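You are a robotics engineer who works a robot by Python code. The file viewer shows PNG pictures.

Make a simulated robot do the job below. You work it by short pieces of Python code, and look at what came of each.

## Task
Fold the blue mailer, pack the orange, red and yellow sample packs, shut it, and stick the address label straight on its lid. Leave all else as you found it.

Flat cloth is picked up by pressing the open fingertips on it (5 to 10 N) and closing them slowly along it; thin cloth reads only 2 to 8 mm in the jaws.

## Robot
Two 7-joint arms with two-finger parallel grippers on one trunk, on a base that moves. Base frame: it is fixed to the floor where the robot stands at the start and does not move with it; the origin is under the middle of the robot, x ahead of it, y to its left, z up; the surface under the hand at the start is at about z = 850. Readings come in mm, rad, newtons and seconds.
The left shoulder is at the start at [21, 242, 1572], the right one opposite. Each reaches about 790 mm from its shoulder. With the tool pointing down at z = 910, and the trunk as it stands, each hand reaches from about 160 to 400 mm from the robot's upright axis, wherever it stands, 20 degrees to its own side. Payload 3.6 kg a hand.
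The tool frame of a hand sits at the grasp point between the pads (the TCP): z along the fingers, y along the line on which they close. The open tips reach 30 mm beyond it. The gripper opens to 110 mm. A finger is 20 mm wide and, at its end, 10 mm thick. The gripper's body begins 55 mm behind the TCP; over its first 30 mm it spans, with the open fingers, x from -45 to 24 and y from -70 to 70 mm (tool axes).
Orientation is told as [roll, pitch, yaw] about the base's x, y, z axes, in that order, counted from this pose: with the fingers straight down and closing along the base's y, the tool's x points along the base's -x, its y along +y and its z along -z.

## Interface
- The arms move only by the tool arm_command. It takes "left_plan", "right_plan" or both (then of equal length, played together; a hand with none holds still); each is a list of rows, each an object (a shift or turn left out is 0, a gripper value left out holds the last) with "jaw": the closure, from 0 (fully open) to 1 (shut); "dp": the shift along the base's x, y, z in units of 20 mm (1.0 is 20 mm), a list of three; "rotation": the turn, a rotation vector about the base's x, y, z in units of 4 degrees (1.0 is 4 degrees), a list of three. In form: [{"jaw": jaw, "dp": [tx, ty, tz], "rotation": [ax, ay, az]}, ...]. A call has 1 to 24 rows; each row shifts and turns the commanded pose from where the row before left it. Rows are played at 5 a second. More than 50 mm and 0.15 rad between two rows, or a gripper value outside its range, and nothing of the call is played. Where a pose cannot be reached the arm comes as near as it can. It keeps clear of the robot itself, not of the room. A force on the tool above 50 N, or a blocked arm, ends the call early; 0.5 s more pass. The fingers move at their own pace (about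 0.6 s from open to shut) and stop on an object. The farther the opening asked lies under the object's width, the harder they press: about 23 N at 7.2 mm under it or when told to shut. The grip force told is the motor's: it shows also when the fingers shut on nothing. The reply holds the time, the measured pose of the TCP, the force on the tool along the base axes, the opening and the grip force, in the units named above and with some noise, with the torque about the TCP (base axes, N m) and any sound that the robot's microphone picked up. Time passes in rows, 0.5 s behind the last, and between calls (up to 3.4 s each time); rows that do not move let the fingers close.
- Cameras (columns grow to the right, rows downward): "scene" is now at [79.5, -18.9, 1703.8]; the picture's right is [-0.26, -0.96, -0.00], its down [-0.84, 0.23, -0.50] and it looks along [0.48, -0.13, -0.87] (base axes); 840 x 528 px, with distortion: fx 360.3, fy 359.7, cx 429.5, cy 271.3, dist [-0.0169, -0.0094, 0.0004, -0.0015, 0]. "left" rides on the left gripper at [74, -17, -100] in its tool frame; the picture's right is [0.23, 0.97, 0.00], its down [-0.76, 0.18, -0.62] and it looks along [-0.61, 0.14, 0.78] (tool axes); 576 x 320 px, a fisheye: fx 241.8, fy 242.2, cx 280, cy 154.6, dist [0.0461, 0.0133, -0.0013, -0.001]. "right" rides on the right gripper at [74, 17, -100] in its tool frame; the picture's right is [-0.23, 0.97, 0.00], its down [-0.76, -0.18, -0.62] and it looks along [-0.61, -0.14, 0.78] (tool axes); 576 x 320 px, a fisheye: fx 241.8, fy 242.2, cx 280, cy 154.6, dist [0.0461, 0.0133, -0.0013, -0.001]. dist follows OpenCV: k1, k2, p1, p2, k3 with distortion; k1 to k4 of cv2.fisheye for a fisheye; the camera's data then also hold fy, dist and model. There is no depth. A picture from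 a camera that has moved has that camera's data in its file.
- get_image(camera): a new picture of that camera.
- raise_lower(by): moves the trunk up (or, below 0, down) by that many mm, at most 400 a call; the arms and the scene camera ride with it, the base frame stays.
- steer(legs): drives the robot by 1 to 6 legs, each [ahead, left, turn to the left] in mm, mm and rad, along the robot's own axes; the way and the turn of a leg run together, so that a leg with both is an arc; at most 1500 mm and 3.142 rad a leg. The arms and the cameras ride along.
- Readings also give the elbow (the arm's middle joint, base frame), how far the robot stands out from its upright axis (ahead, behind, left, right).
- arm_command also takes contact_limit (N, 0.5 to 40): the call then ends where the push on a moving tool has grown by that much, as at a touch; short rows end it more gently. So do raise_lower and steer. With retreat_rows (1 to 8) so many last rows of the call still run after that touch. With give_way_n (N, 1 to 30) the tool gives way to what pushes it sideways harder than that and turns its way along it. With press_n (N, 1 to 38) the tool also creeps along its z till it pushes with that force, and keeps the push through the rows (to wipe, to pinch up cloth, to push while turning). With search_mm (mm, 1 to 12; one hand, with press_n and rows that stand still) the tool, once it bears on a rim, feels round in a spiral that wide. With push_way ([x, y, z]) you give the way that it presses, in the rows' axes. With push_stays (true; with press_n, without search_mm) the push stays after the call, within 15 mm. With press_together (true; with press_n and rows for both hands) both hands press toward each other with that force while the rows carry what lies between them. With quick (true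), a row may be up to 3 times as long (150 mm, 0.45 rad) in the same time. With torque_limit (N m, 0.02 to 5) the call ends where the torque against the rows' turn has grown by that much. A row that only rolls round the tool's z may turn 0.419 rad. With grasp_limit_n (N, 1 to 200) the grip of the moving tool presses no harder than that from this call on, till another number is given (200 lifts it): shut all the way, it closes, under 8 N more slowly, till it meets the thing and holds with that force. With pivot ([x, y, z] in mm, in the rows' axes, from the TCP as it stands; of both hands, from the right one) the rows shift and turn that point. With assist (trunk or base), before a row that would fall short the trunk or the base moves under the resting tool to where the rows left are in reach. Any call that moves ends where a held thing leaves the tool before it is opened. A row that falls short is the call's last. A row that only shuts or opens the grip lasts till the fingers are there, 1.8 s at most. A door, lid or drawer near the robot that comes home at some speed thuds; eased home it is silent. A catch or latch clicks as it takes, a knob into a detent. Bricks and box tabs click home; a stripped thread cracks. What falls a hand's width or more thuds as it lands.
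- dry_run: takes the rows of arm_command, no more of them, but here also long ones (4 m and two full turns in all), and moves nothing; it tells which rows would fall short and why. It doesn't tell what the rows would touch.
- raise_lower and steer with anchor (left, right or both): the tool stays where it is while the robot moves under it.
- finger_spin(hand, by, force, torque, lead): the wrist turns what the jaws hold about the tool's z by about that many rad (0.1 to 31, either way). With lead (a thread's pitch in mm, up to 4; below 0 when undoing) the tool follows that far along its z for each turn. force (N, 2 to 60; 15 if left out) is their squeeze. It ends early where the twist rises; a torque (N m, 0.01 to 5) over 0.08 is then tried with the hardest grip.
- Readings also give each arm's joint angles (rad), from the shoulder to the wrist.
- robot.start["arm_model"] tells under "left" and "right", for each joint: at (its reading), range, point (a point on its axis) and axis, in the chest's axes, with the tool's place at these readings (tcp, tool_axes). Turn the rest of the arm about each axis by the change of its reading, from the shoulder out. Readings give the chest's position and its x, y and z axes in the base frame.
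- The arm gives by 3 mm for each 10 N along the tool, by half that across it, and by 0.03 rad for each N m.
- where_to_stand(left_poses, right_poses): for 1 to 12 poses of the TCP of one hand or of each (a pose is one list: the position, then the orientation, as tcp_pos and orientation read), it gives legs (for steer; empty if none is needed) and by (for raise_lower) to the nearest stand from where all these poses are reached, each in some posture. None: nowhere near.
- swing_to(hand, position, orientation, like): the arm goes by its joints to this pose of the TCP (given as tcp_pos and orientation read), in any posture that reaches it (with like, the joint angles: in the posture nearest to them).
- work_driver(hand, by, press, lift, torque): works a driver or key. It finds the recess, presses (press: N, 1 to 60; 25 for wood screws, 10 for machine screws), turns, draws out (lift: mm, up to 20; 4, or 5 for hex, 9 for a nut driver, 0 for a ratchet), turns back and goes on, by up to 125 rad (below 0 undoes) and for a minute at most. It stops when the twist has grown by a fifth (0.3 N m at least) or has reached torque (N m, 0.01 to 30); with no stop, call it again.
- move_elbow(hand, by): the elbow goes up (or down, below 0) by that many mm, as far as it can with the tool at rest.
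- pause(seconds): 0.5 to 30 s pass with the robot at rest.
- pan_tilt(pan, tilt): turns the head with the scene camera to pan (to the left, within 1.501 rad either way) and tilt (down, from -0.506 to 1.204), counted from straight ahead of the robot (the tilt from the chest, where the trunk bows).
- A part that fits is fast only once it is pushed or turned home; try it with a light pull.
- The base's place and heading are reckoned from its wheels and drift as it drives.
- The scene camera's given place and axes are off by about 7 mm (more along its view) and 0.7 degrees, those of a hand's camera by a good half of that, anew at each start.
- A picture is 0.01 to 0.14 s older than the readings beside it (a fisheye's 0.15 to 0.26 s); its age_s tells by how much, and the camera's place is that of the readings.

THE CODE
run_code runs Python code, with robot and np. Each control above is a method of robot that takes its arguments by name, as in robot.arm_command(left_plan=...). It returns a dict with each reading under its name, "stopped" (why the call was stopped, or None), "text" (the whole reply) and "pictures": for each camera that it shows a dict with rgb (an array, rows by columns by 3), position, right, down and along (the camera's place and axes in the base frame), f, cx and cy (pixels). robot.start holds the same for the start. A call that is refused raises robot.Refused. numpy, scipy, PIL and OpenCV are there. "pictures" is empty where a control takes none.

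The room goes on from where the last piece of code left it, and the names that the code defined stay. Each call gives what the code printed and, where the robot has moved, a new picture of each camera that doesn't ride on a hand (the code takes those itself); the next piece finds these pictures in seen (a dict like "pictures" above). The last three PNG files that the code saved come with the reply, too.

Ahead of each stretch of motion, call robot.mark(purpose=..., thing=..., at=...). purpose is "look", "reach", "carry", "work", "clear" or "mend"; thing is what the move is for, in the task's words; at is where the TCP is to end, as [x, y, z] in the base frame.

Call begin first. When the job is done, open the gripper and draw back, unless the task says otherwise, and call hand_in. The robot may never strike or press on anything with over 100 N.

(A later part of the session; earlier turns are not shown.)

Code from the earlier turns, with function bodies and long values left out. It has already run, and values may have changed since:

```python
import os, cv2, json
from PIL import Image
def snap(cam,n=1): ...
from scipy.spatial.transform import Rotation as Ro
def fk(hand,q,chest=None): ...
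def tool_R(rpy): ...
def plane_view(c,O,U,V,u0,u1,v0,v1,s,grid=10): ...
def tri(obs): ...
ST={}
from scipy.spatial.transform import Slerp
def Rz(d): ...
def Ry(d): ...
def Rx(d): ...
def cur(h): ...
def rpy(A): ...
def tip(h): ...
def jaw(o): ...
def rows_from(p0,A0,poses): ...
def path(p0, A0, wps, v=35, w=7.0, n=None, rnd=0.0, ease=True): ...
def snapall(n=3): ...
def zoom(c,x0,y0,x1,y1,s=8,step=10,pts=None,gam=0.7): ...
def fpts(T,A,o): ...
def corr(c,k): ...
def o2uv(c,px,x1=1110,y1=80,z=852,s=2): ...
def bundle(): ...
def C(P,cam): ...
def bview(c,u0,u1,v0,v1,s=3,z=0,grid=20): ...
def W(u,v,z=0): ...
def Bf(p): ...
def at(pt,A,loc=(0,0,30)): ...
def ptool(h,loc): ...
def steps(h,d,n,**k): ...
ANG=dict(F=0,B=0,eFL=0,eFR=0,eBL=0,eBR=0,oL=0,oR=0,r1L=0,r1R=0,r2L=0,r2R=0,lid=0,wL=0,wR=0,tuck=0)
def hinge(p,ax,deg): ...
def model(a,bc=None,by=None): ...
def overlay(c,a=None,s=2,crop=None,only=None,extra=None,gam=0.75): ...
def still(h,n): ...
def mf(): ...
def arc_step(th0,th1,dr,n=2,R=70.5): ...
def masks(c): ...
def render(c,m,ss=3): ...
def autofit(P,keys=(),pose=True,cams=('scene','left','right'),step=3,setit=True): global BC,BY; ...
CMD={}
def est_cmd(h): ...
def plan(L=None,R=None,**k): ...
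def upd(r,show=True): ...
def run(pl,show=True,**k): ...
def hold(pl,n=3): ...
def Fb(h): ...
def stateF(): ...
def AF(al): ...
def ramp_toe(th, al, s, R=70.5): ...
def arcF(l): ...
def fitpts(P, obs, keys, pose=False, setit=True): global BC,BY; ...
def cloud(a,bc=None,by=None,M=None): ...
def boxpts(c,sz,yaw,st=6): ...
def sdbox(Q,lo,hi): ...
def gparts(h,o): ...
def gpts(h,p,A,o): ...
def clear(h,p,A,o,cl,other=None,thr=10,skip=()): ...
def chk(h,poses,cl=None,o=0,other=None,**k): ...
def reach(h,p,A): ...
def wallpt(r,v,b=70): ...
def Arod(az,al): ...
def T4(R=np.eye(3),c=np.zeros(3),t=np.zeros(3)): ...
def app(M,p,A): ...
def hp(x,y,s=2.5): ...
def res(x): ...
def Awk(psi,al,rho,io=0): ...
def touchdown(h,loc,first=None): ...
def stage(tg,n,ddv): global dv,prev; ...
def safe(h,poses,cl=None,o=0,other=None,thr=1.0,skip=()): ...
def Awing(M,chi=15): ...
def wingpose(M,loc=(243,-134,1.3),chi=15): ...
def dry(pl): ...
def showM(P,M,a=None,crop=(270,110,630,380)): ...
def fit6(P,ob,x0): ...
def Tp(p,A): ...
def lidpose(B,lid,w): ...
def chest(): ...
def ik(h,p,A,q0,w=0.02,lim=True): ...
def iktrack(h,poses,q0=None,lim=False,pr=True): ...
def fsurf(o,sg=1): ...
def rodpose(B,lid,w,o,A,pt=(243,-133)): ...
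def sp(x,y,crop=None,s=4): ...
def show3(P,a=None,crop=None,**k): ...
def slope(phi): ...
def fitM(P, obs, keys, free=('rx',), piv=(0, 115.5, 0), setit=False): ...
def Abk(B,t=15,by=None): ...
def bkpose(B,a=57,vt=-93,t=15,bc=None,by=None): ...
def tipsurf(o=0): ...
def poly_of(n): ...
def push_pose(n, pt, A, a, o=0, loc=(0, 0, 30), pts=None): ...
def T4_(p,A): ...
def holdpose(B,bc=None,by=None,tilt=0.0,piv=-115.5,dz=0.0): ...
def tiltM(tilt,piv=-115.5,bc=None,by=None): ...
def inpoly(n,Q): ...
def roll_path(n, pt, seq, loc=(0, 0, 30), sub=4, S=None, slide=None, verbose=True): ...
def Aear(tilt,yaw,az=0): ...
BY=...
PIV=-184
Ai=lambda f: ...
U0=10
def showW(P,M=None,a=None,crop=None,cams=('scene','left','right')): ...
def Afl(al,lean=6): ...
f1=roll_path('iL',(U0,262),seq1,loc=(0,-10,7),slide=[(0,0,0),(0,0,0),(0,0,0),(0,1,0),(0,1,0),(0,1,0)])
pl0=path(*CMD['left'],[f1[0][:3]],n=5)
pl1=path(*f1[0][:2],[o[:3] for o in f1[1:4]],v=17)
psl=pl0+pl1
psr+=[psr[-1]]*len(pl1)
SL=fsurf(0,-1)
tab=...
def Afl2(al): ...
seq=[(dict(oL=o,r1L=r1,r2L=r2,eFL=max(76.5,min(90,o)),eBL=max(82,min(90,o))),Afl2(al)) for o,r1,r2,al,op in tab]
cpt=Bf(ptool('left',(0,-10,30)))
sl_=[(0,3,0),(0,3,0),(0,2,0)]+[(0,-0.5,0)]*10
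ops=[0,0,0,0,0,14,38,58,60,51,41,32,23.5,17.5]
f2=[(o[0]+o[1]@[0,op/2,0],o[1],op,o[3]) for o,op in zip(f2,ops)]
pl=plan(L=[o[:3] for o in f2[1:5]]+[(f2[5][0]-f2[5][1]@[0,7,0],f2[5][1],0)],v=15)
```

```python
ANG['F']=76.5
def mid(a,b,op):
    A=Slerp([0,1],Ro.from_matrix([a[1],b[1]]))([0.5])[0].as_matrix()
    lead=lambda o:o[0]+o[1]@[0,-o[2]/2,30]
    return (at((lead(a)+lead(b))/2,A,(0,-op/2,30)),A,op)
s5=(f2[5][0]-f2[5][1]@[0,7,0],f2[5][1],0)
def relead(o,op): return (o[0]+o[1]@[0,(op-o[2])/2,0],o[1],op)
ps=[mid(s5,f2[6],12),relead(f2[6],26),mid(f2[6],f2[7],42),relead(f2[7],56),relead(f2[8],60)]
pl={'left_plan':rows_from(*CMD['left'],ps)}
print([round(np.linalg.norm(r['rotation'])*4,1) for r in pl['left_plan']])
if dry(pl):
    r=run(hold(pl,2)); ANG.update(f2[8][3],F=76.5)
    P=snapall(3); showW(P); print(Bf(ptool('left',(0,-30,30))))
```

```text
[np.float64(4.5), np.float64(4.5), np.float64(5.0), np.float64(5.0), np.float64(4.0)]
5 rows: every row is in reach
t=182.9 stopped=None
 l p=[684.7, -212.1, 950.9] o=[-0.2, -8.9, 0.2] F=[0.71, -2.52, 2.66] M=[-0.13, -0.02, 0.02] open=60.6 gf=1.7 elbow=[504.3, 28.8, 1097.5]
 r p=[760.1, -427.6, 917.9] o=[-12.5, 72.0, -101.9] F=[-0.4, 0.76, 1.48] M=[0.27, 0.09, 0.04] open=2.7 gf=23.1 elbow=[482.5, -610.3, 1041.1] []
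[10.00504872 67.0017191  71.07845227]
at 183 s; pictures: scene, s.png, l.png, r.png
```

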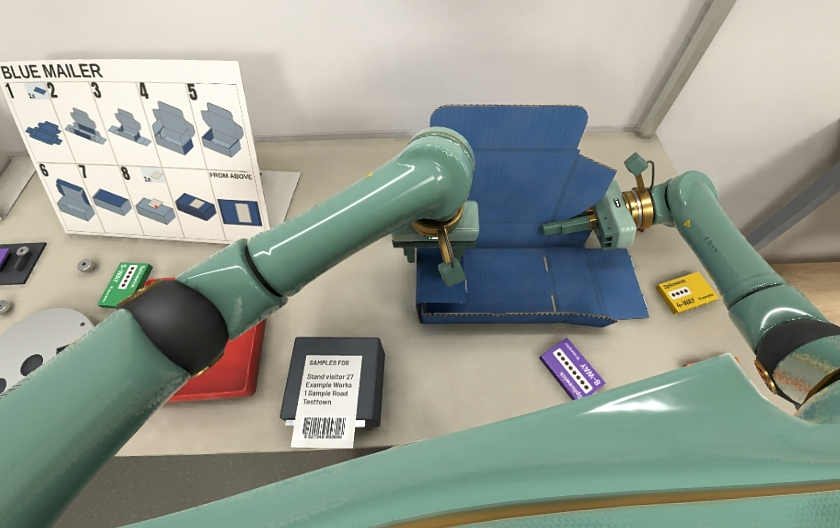

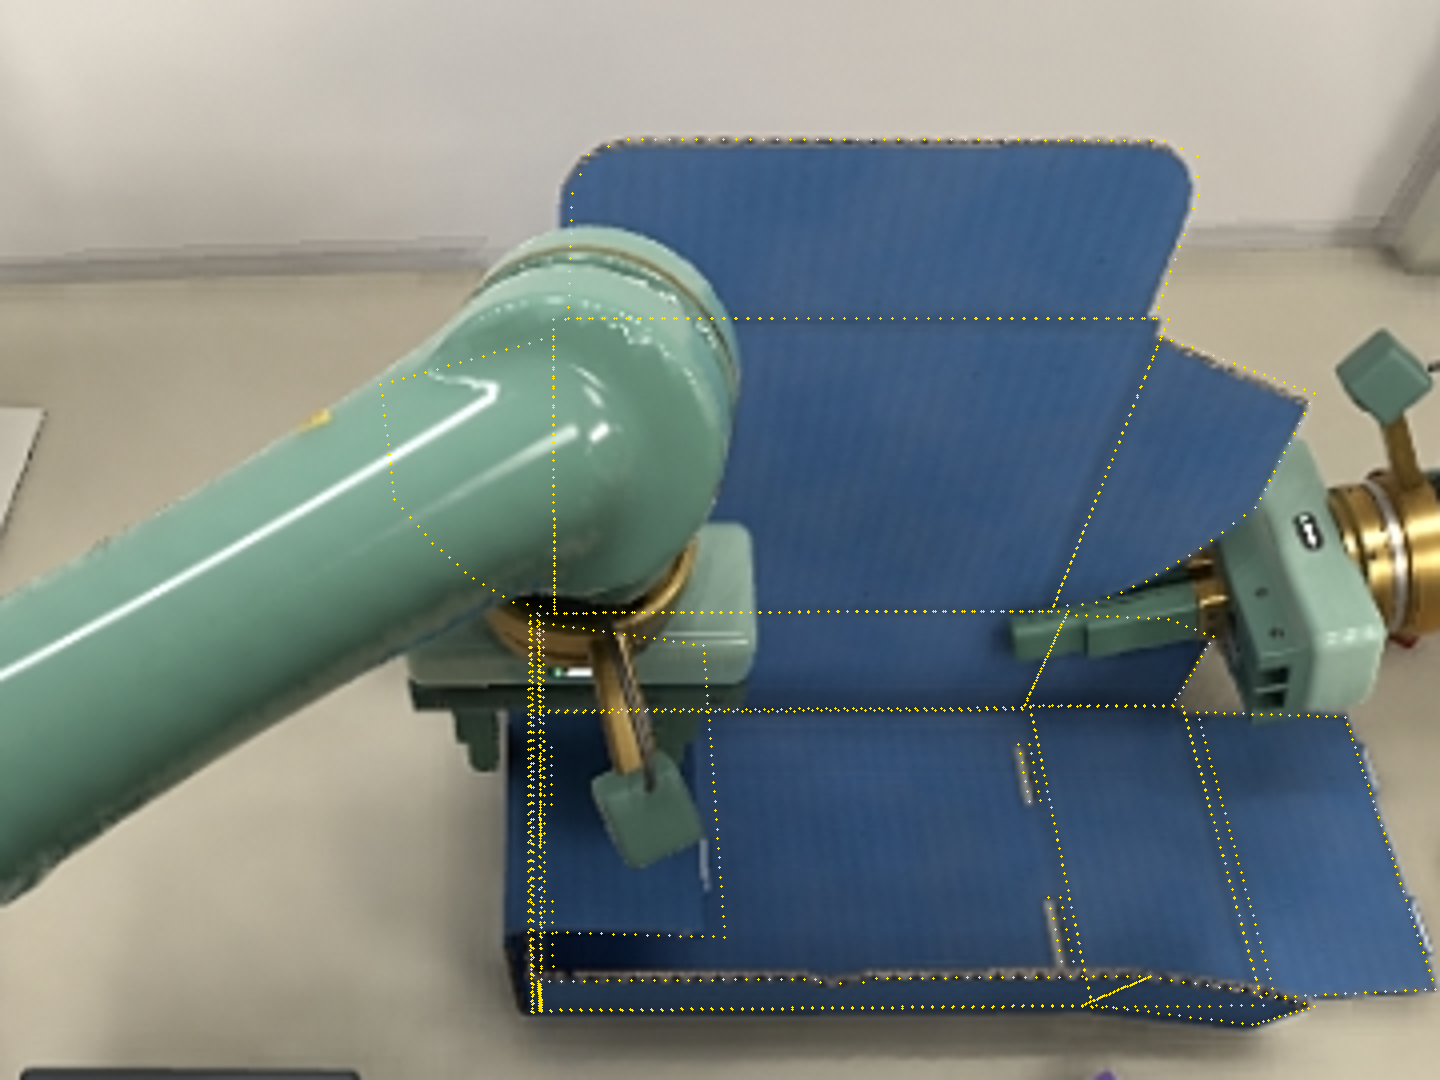

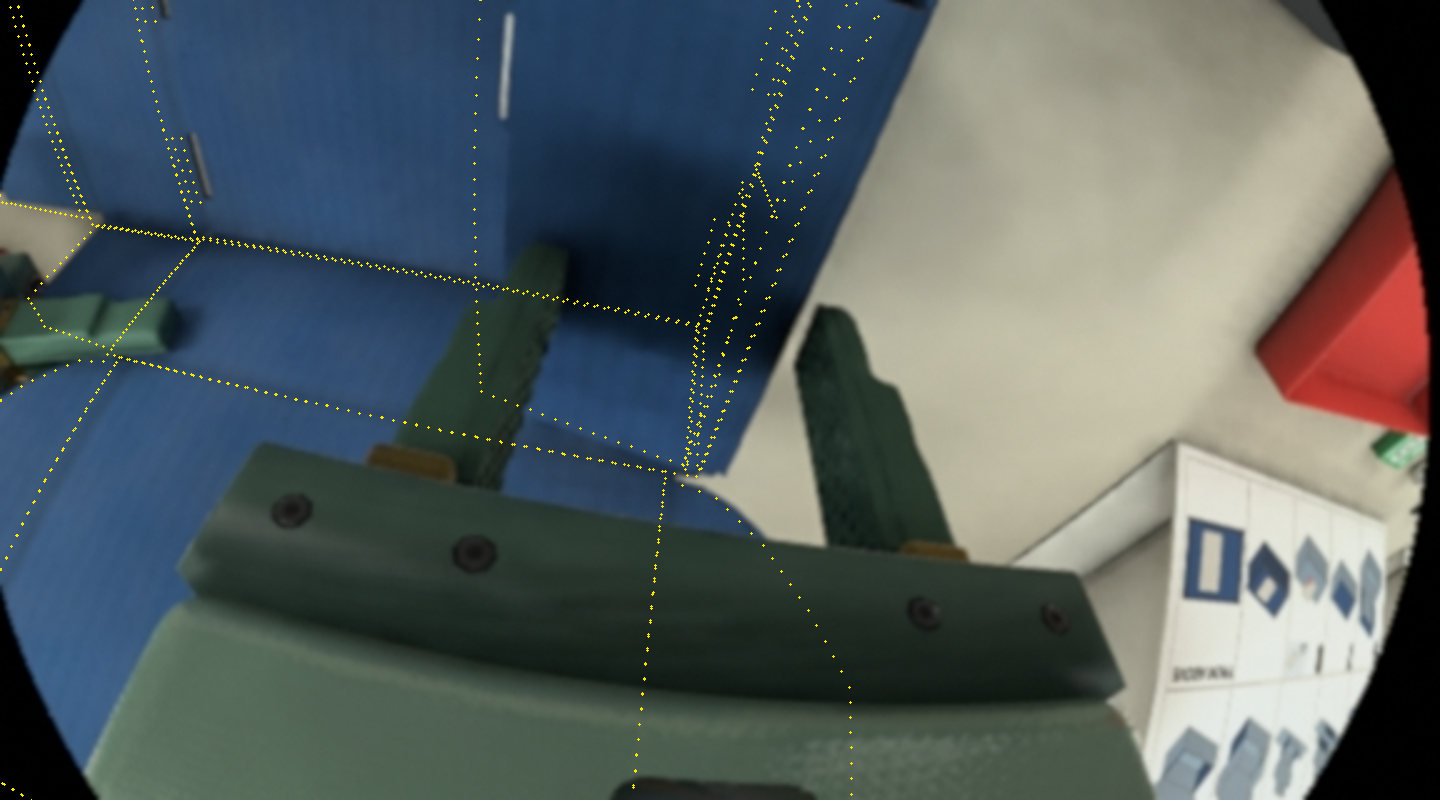

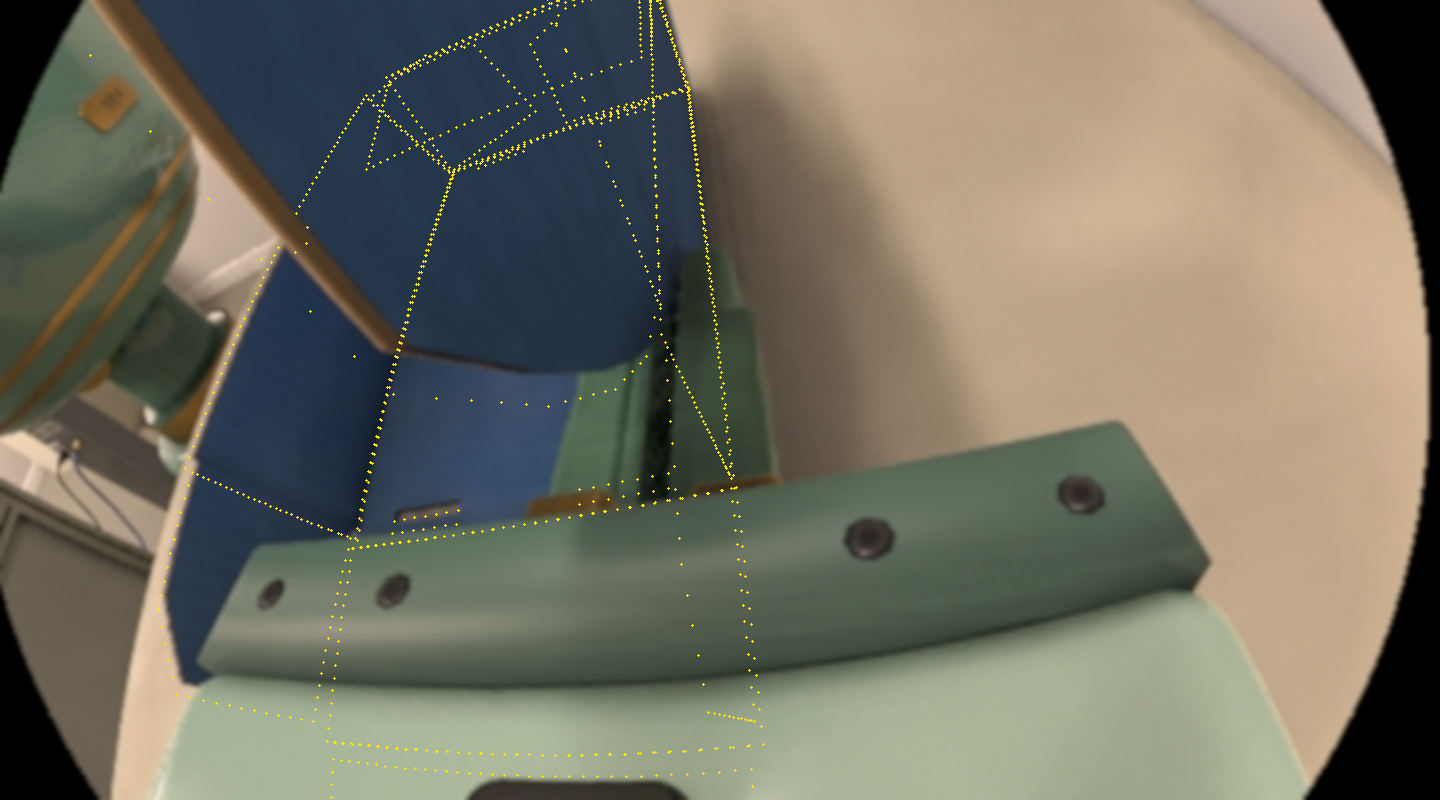

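```python
Av=f2[9][1]
def strad(vl,z,vt,u=12): 
    o=vt-vl; return (at(W(u,vl,z),Av,(0,-o/2,30)),Av,o)
ps=[strad(68.5,63,125),strad(70,57,123),strad(73.5,51,122),strad(78,46,121.5),strad(82.5,42,121),strad(87,39.5,120.5)]
pl={'left_plan':rows_from(*CMD['left'],ps)}
if dry(pl):
    r=run(hold(pl,2)); ANG.update(f2[11][3],F=78)
    P=snapall(3); showW(P); print(Bf(ptool('left',(0,-ST['left_opening']/2,30))))
```

```text
6 rows: every row is in reach
t=184.9 stopped=None
 l p=[684.9, -205.6, 924.0] o=[-0.1, -9.2, 0.3] F=[0.92, -1.8, 14.3] M=[-0.27, 0.07, -0.02] open=34.9 gf=3.7 elbow=[494.4, 33.2, 1085.6]
 r p=[759.7, -427.7, 918.2] o=[-12.5, 71.7, -101.9] F=[0.18, 0.26, -0.18] M=[0.46, 0.07, -0.01] open=2.7 gf=23.1 elbow=[481.0, -610.7, 1044.7] []
[10.4862615  86.11958437 44.12248371]
at 185 s; pictures: scene, s.png, l.png, r.png
```

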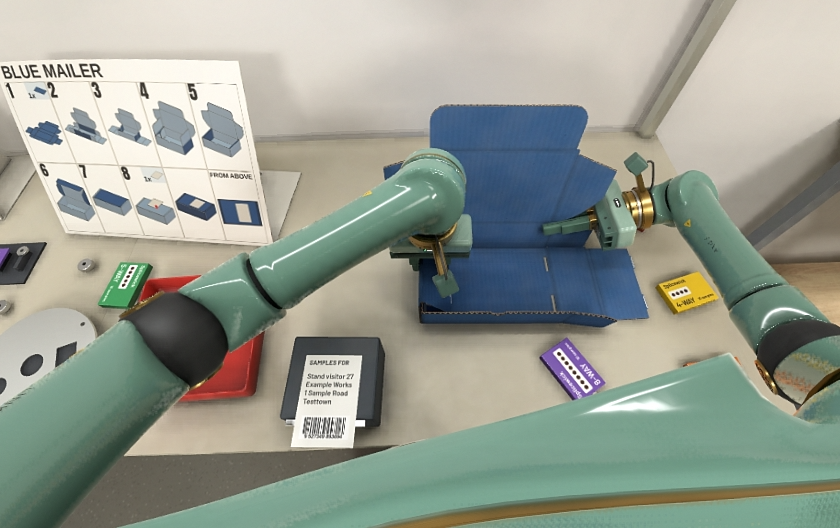

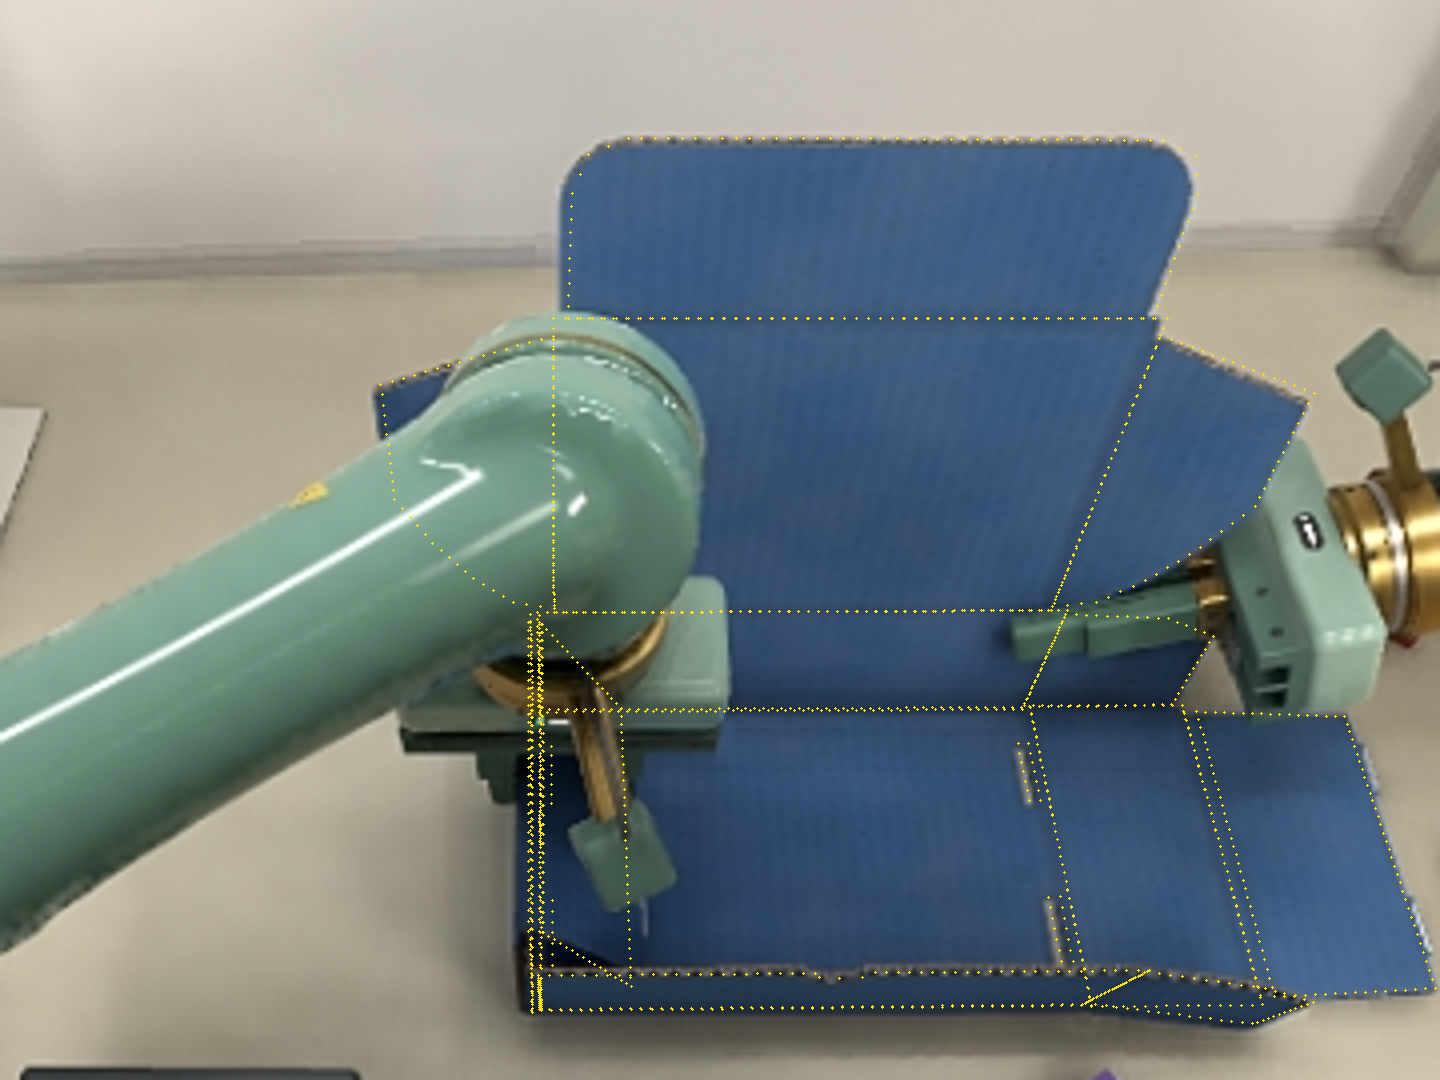

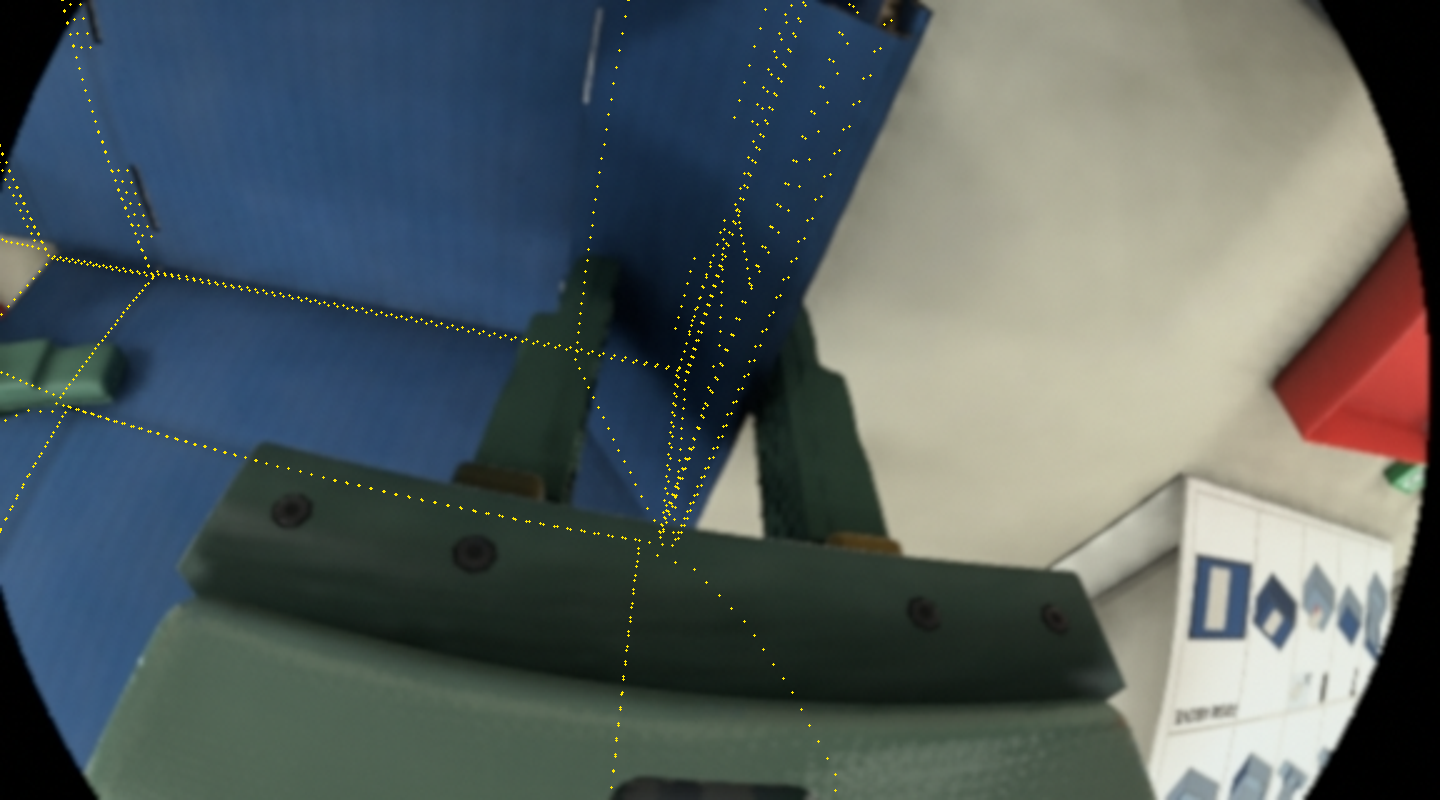

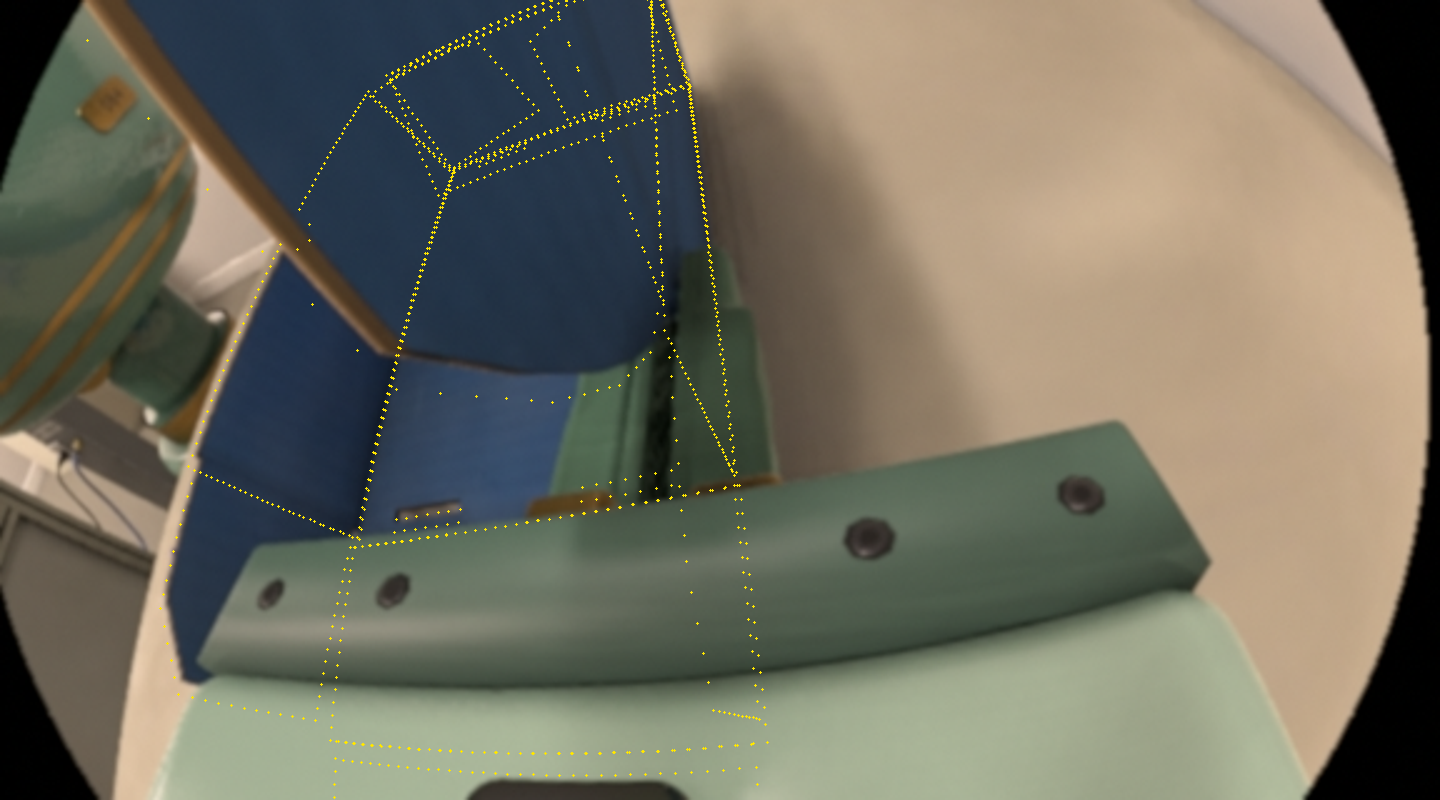

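```python
ps=[strad(91.5,38,120),strad(96,37.5,119.5),strad(100.5,37.5,119.3),strad(104,37.5,119)]
pl={'left_plan':rows_from(*CMD['left'],ps)}
if dry(pl):
    r=run(hold(pl,2)); ANG.update(oL=90,r1L=90,r2L=82,F=80)
    P=snapall(3); showW(P); print(Bf(ptool('left',(0,-ST['left_opening']/2,30)))); print(r['text'][-400:])
```

```text
4 rows: every row is in reach
t=186.5 stopped=None
 l p=[687.3, -200.5, 923.7] o=[-0.7, -9.0, 0.5] F=[-0.09, -5.6, 11.62] M=[-0.43, 0.09, 0.07] open=24.3 gf=19.9 elbow=[492.0, 39.9, 1085.8]
 r p=[759.6, -427.4, 918.3] o=[-12.8, 71.7, -102.1] F=[-0.89, 1.49, 0.36] M=[0.4, 0.11, -0.01] open=2.7 gf=22.8 elbow=[481.0, -610.7, 1044.7] []
[12.80119122 96.21636158 43.91511289]
068]
right_elbow: [481.0, -610.7, 1044.7]
left joints allow a turn about the tool's z of: [4.712, -1.396]
trunk travel left (down, up): [-398.0, 365.0]
robot x, y, heading: [266.4, -214.9, 0.256]
stands out: [467.0, 327.0, 299.0, 552.0]
chest position: [292.0, -211.2, 1284.8]
chest axes: [[0.9641, 0.2551, -0.0734], [-0.2557, 0.9667, 0.0004], [0.071, 0.0184, 0.9973]]
head pan, tilt: [-0.267, 1.047]
at 187 s; pictures: scene, s.png, l.png, r.png
```

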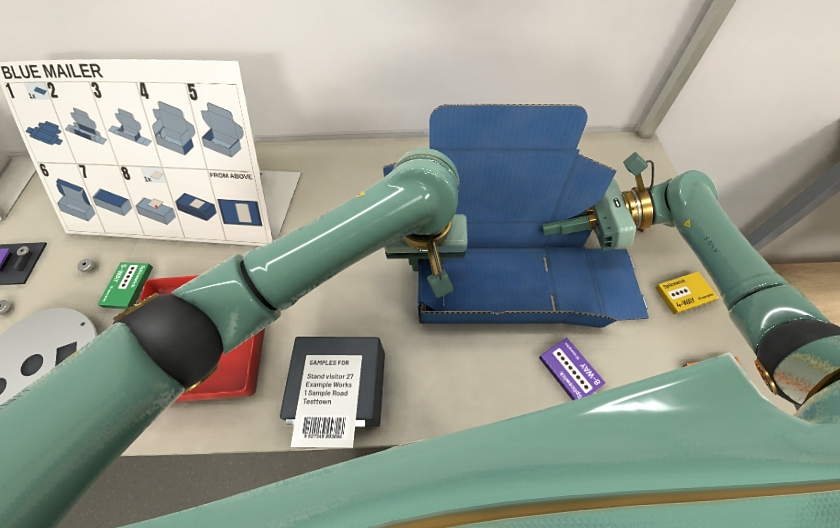

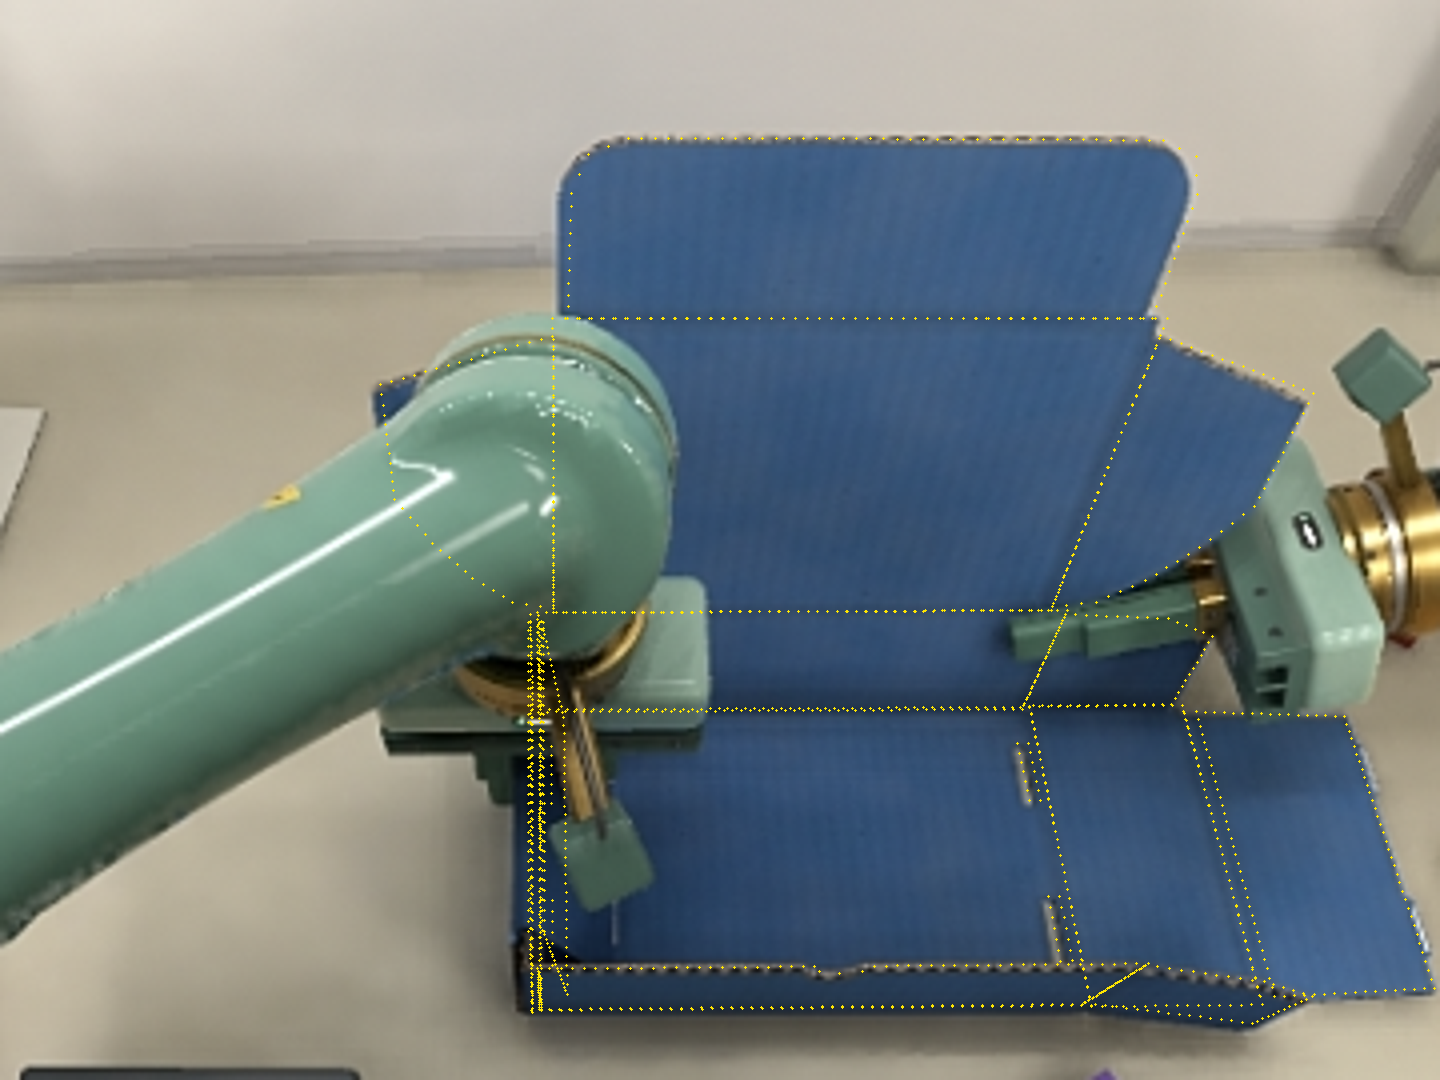

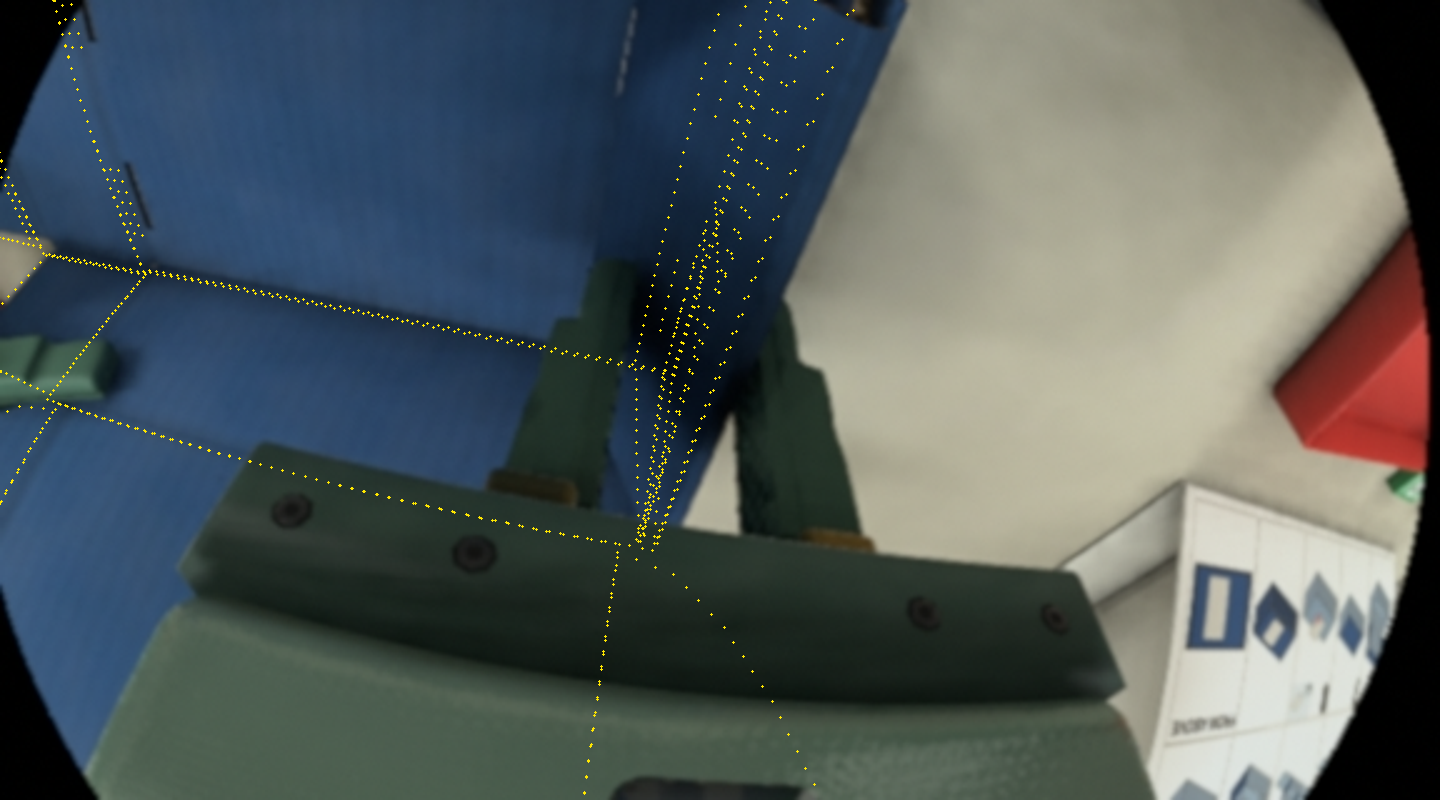

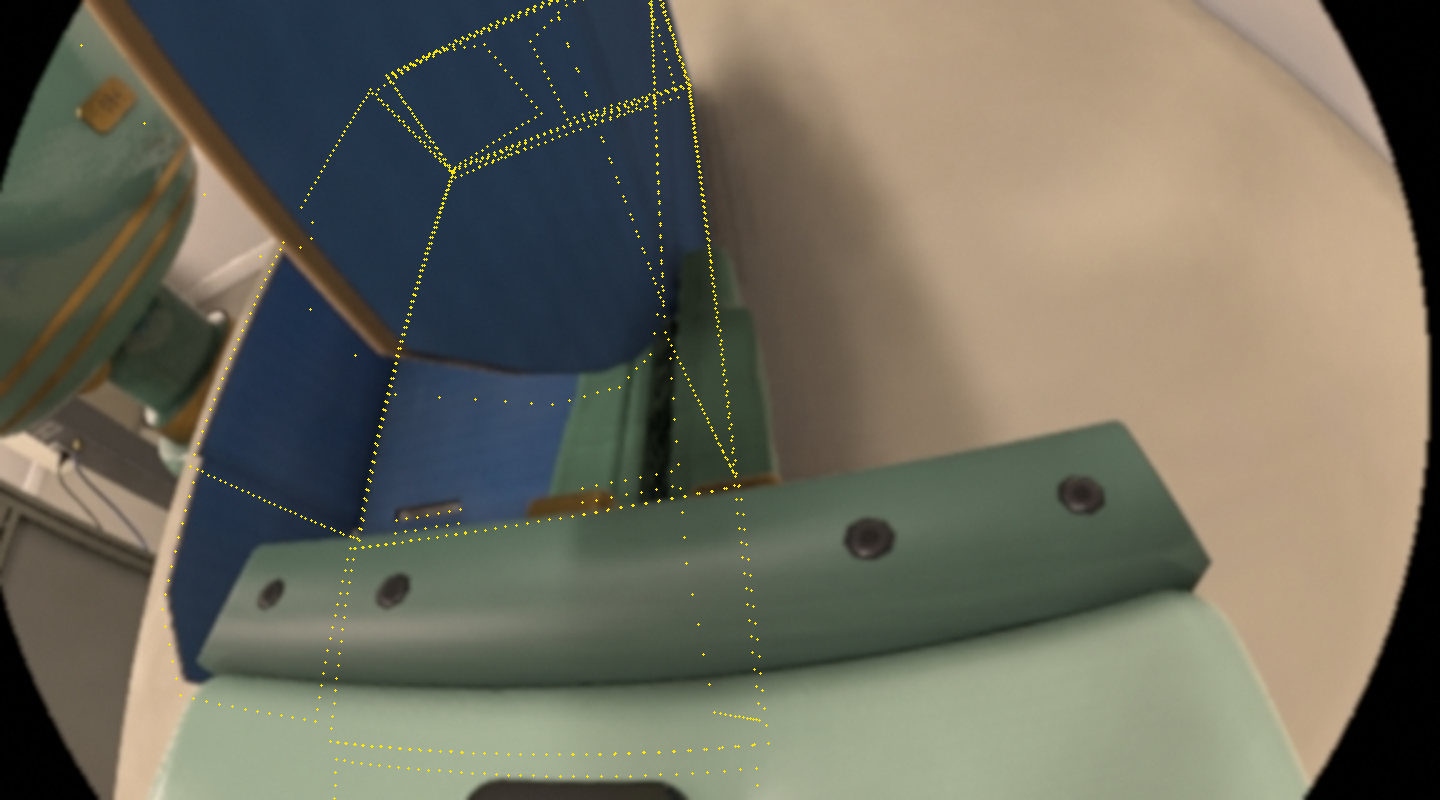

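```python
P=snapall(12)
def zg(c,x0,y0,x1,y1,s,g=0.55):
    im=cv2.resize(c['rgb'][y0:y1,x0:x1],None,fx=s,fy=s,interpolation=cv2.INTER_LANCZOS4).astype(float); im=im/np.percentile(im,99.5)
    return Image.fromarray((255*np.clip(im,0,1)**g).astype(np.uint8))
zg(P['scene'],405,275,475,335,16).save('s.png'); zg(P['left'],220,0,380,130,8).save('l.png')
```

```text
at 187 s; pictures: s.png, l.png
```

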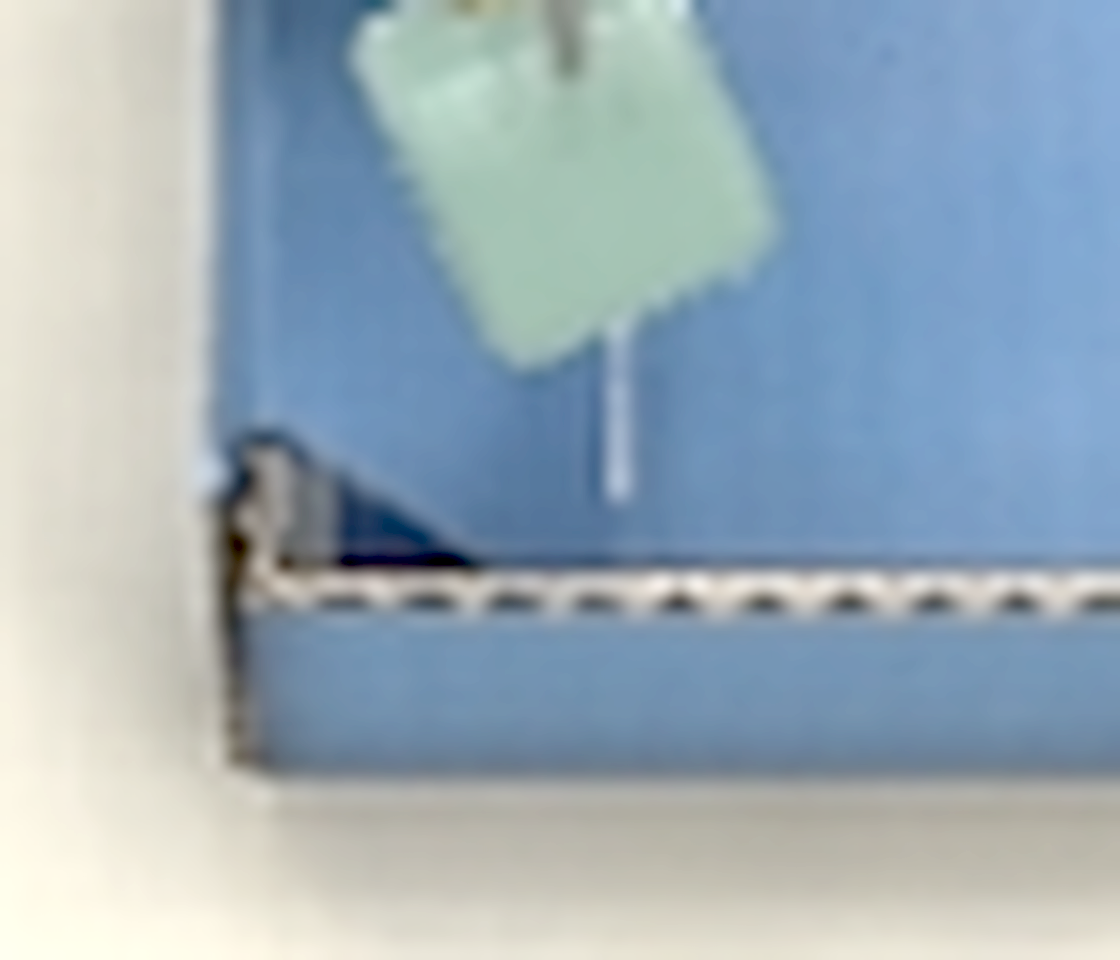

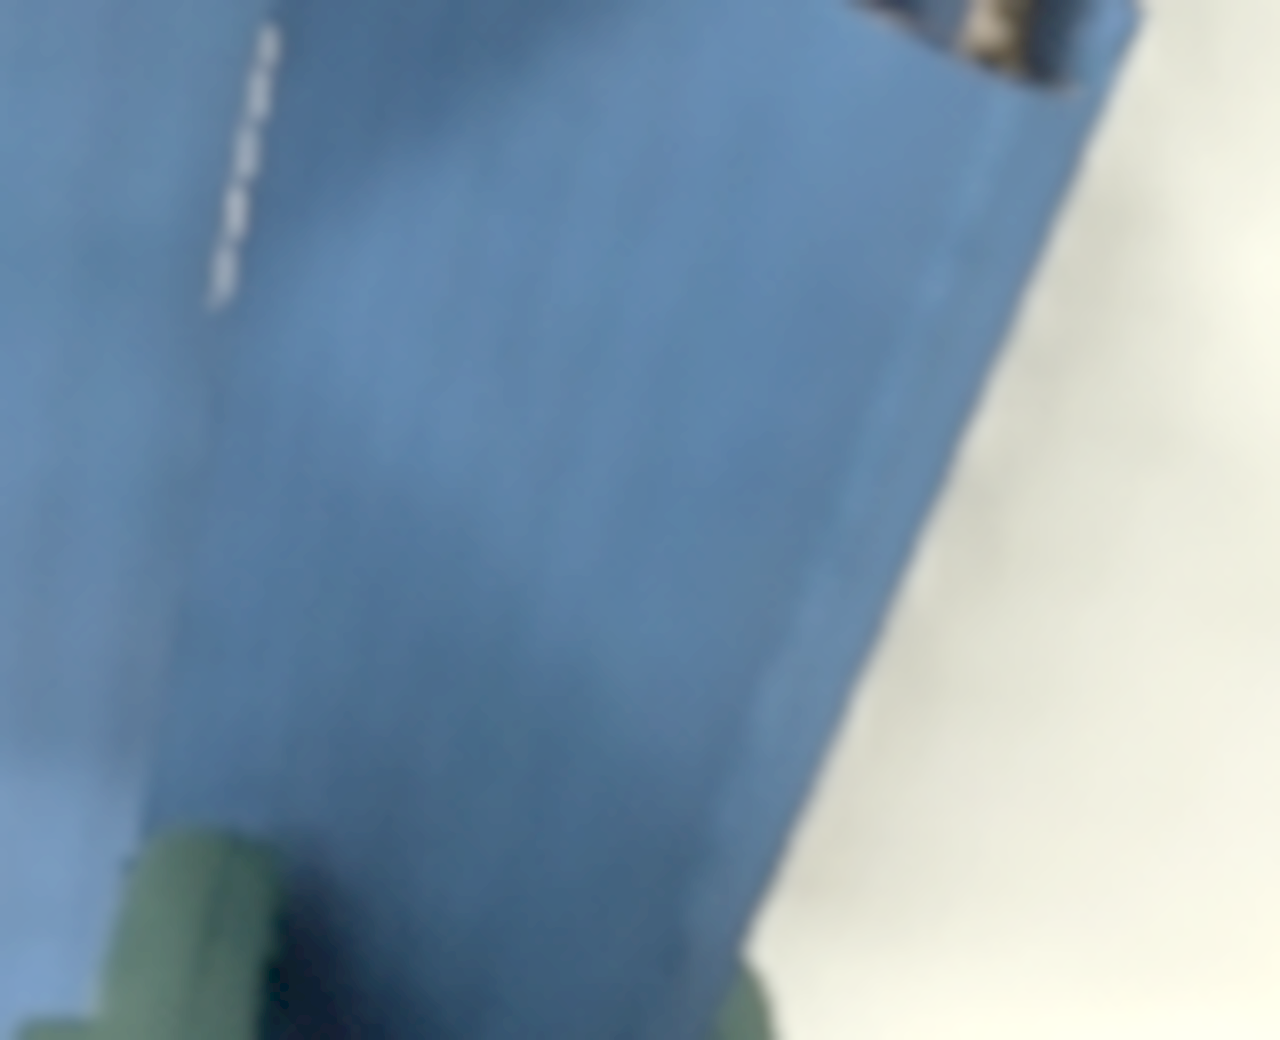

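```python
def rep(h='left'):
    o=ST[h+'_opening']; s=1 if h=='left' else -1
    print('lead',Bf(ptool(h,(0,-s*o/2,30))).round(1),'trail',Bf(ptool(h,(0,s*o/2,30))).round(1),'cmd',Bf(CMD[h][0]+CMD[h][1]@[0,0,30]).round(1))
pl=steps('left',Rz(BY)@[0,-2.2,0],2,jaw=1.0)
r=run(hold(pl,3)); rep()
```

```text
t=188.5 stopped=None
 l p=[686.7, -199.6, 920.5] o=[0.2, -9.2, 0.3] F=[-2.05, 5.38, 11.07] M=[-0.16, 0.15, 0.01] open=16.4 gf=22.5 elbow=[490.8, 35.7, 1082.9]
 r p=[760.1, -429.2, 918.7] o=[-12.5, 71.6, -102.0] F=[0.19, -1.85, -0.57] M=[0.4, 0.08, 0.0] open=2.7 gf=23.0 elbow=[481.0, -608.7, 1044.0] []
lead [ 12.3 101.5  40.6] trail [ 12.3 117.9  40.6] cmd [ 12.  107.1  37.5]
at 188 s; pictures: scene
```

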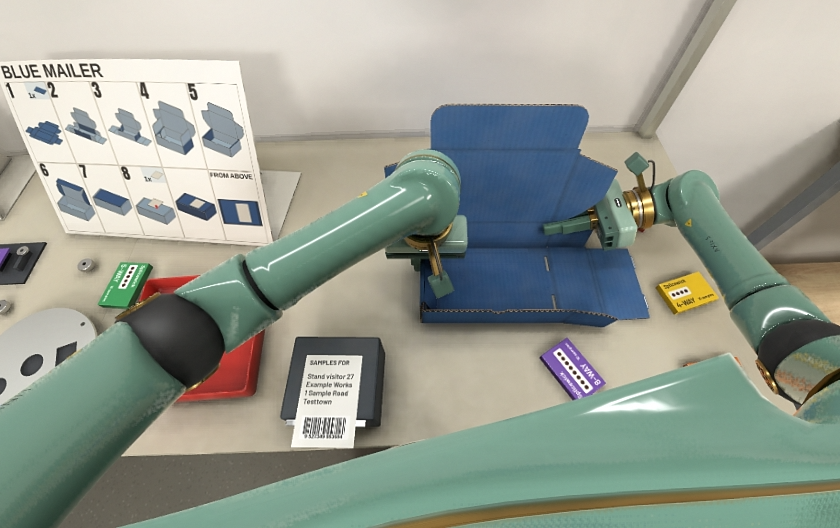

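```python
P=snapall(10); ANG.update(oL=90,r1L=88,r2L=80,F=81)
zg(P['scene'],405,275,475,335,16).save('s.png'); zg(P['left'],220,0,380,130,8).save('l.png')
showW(P,cams=('right',))
```

```text
at 190 s; pictures: s.png, l.png, r.png
```

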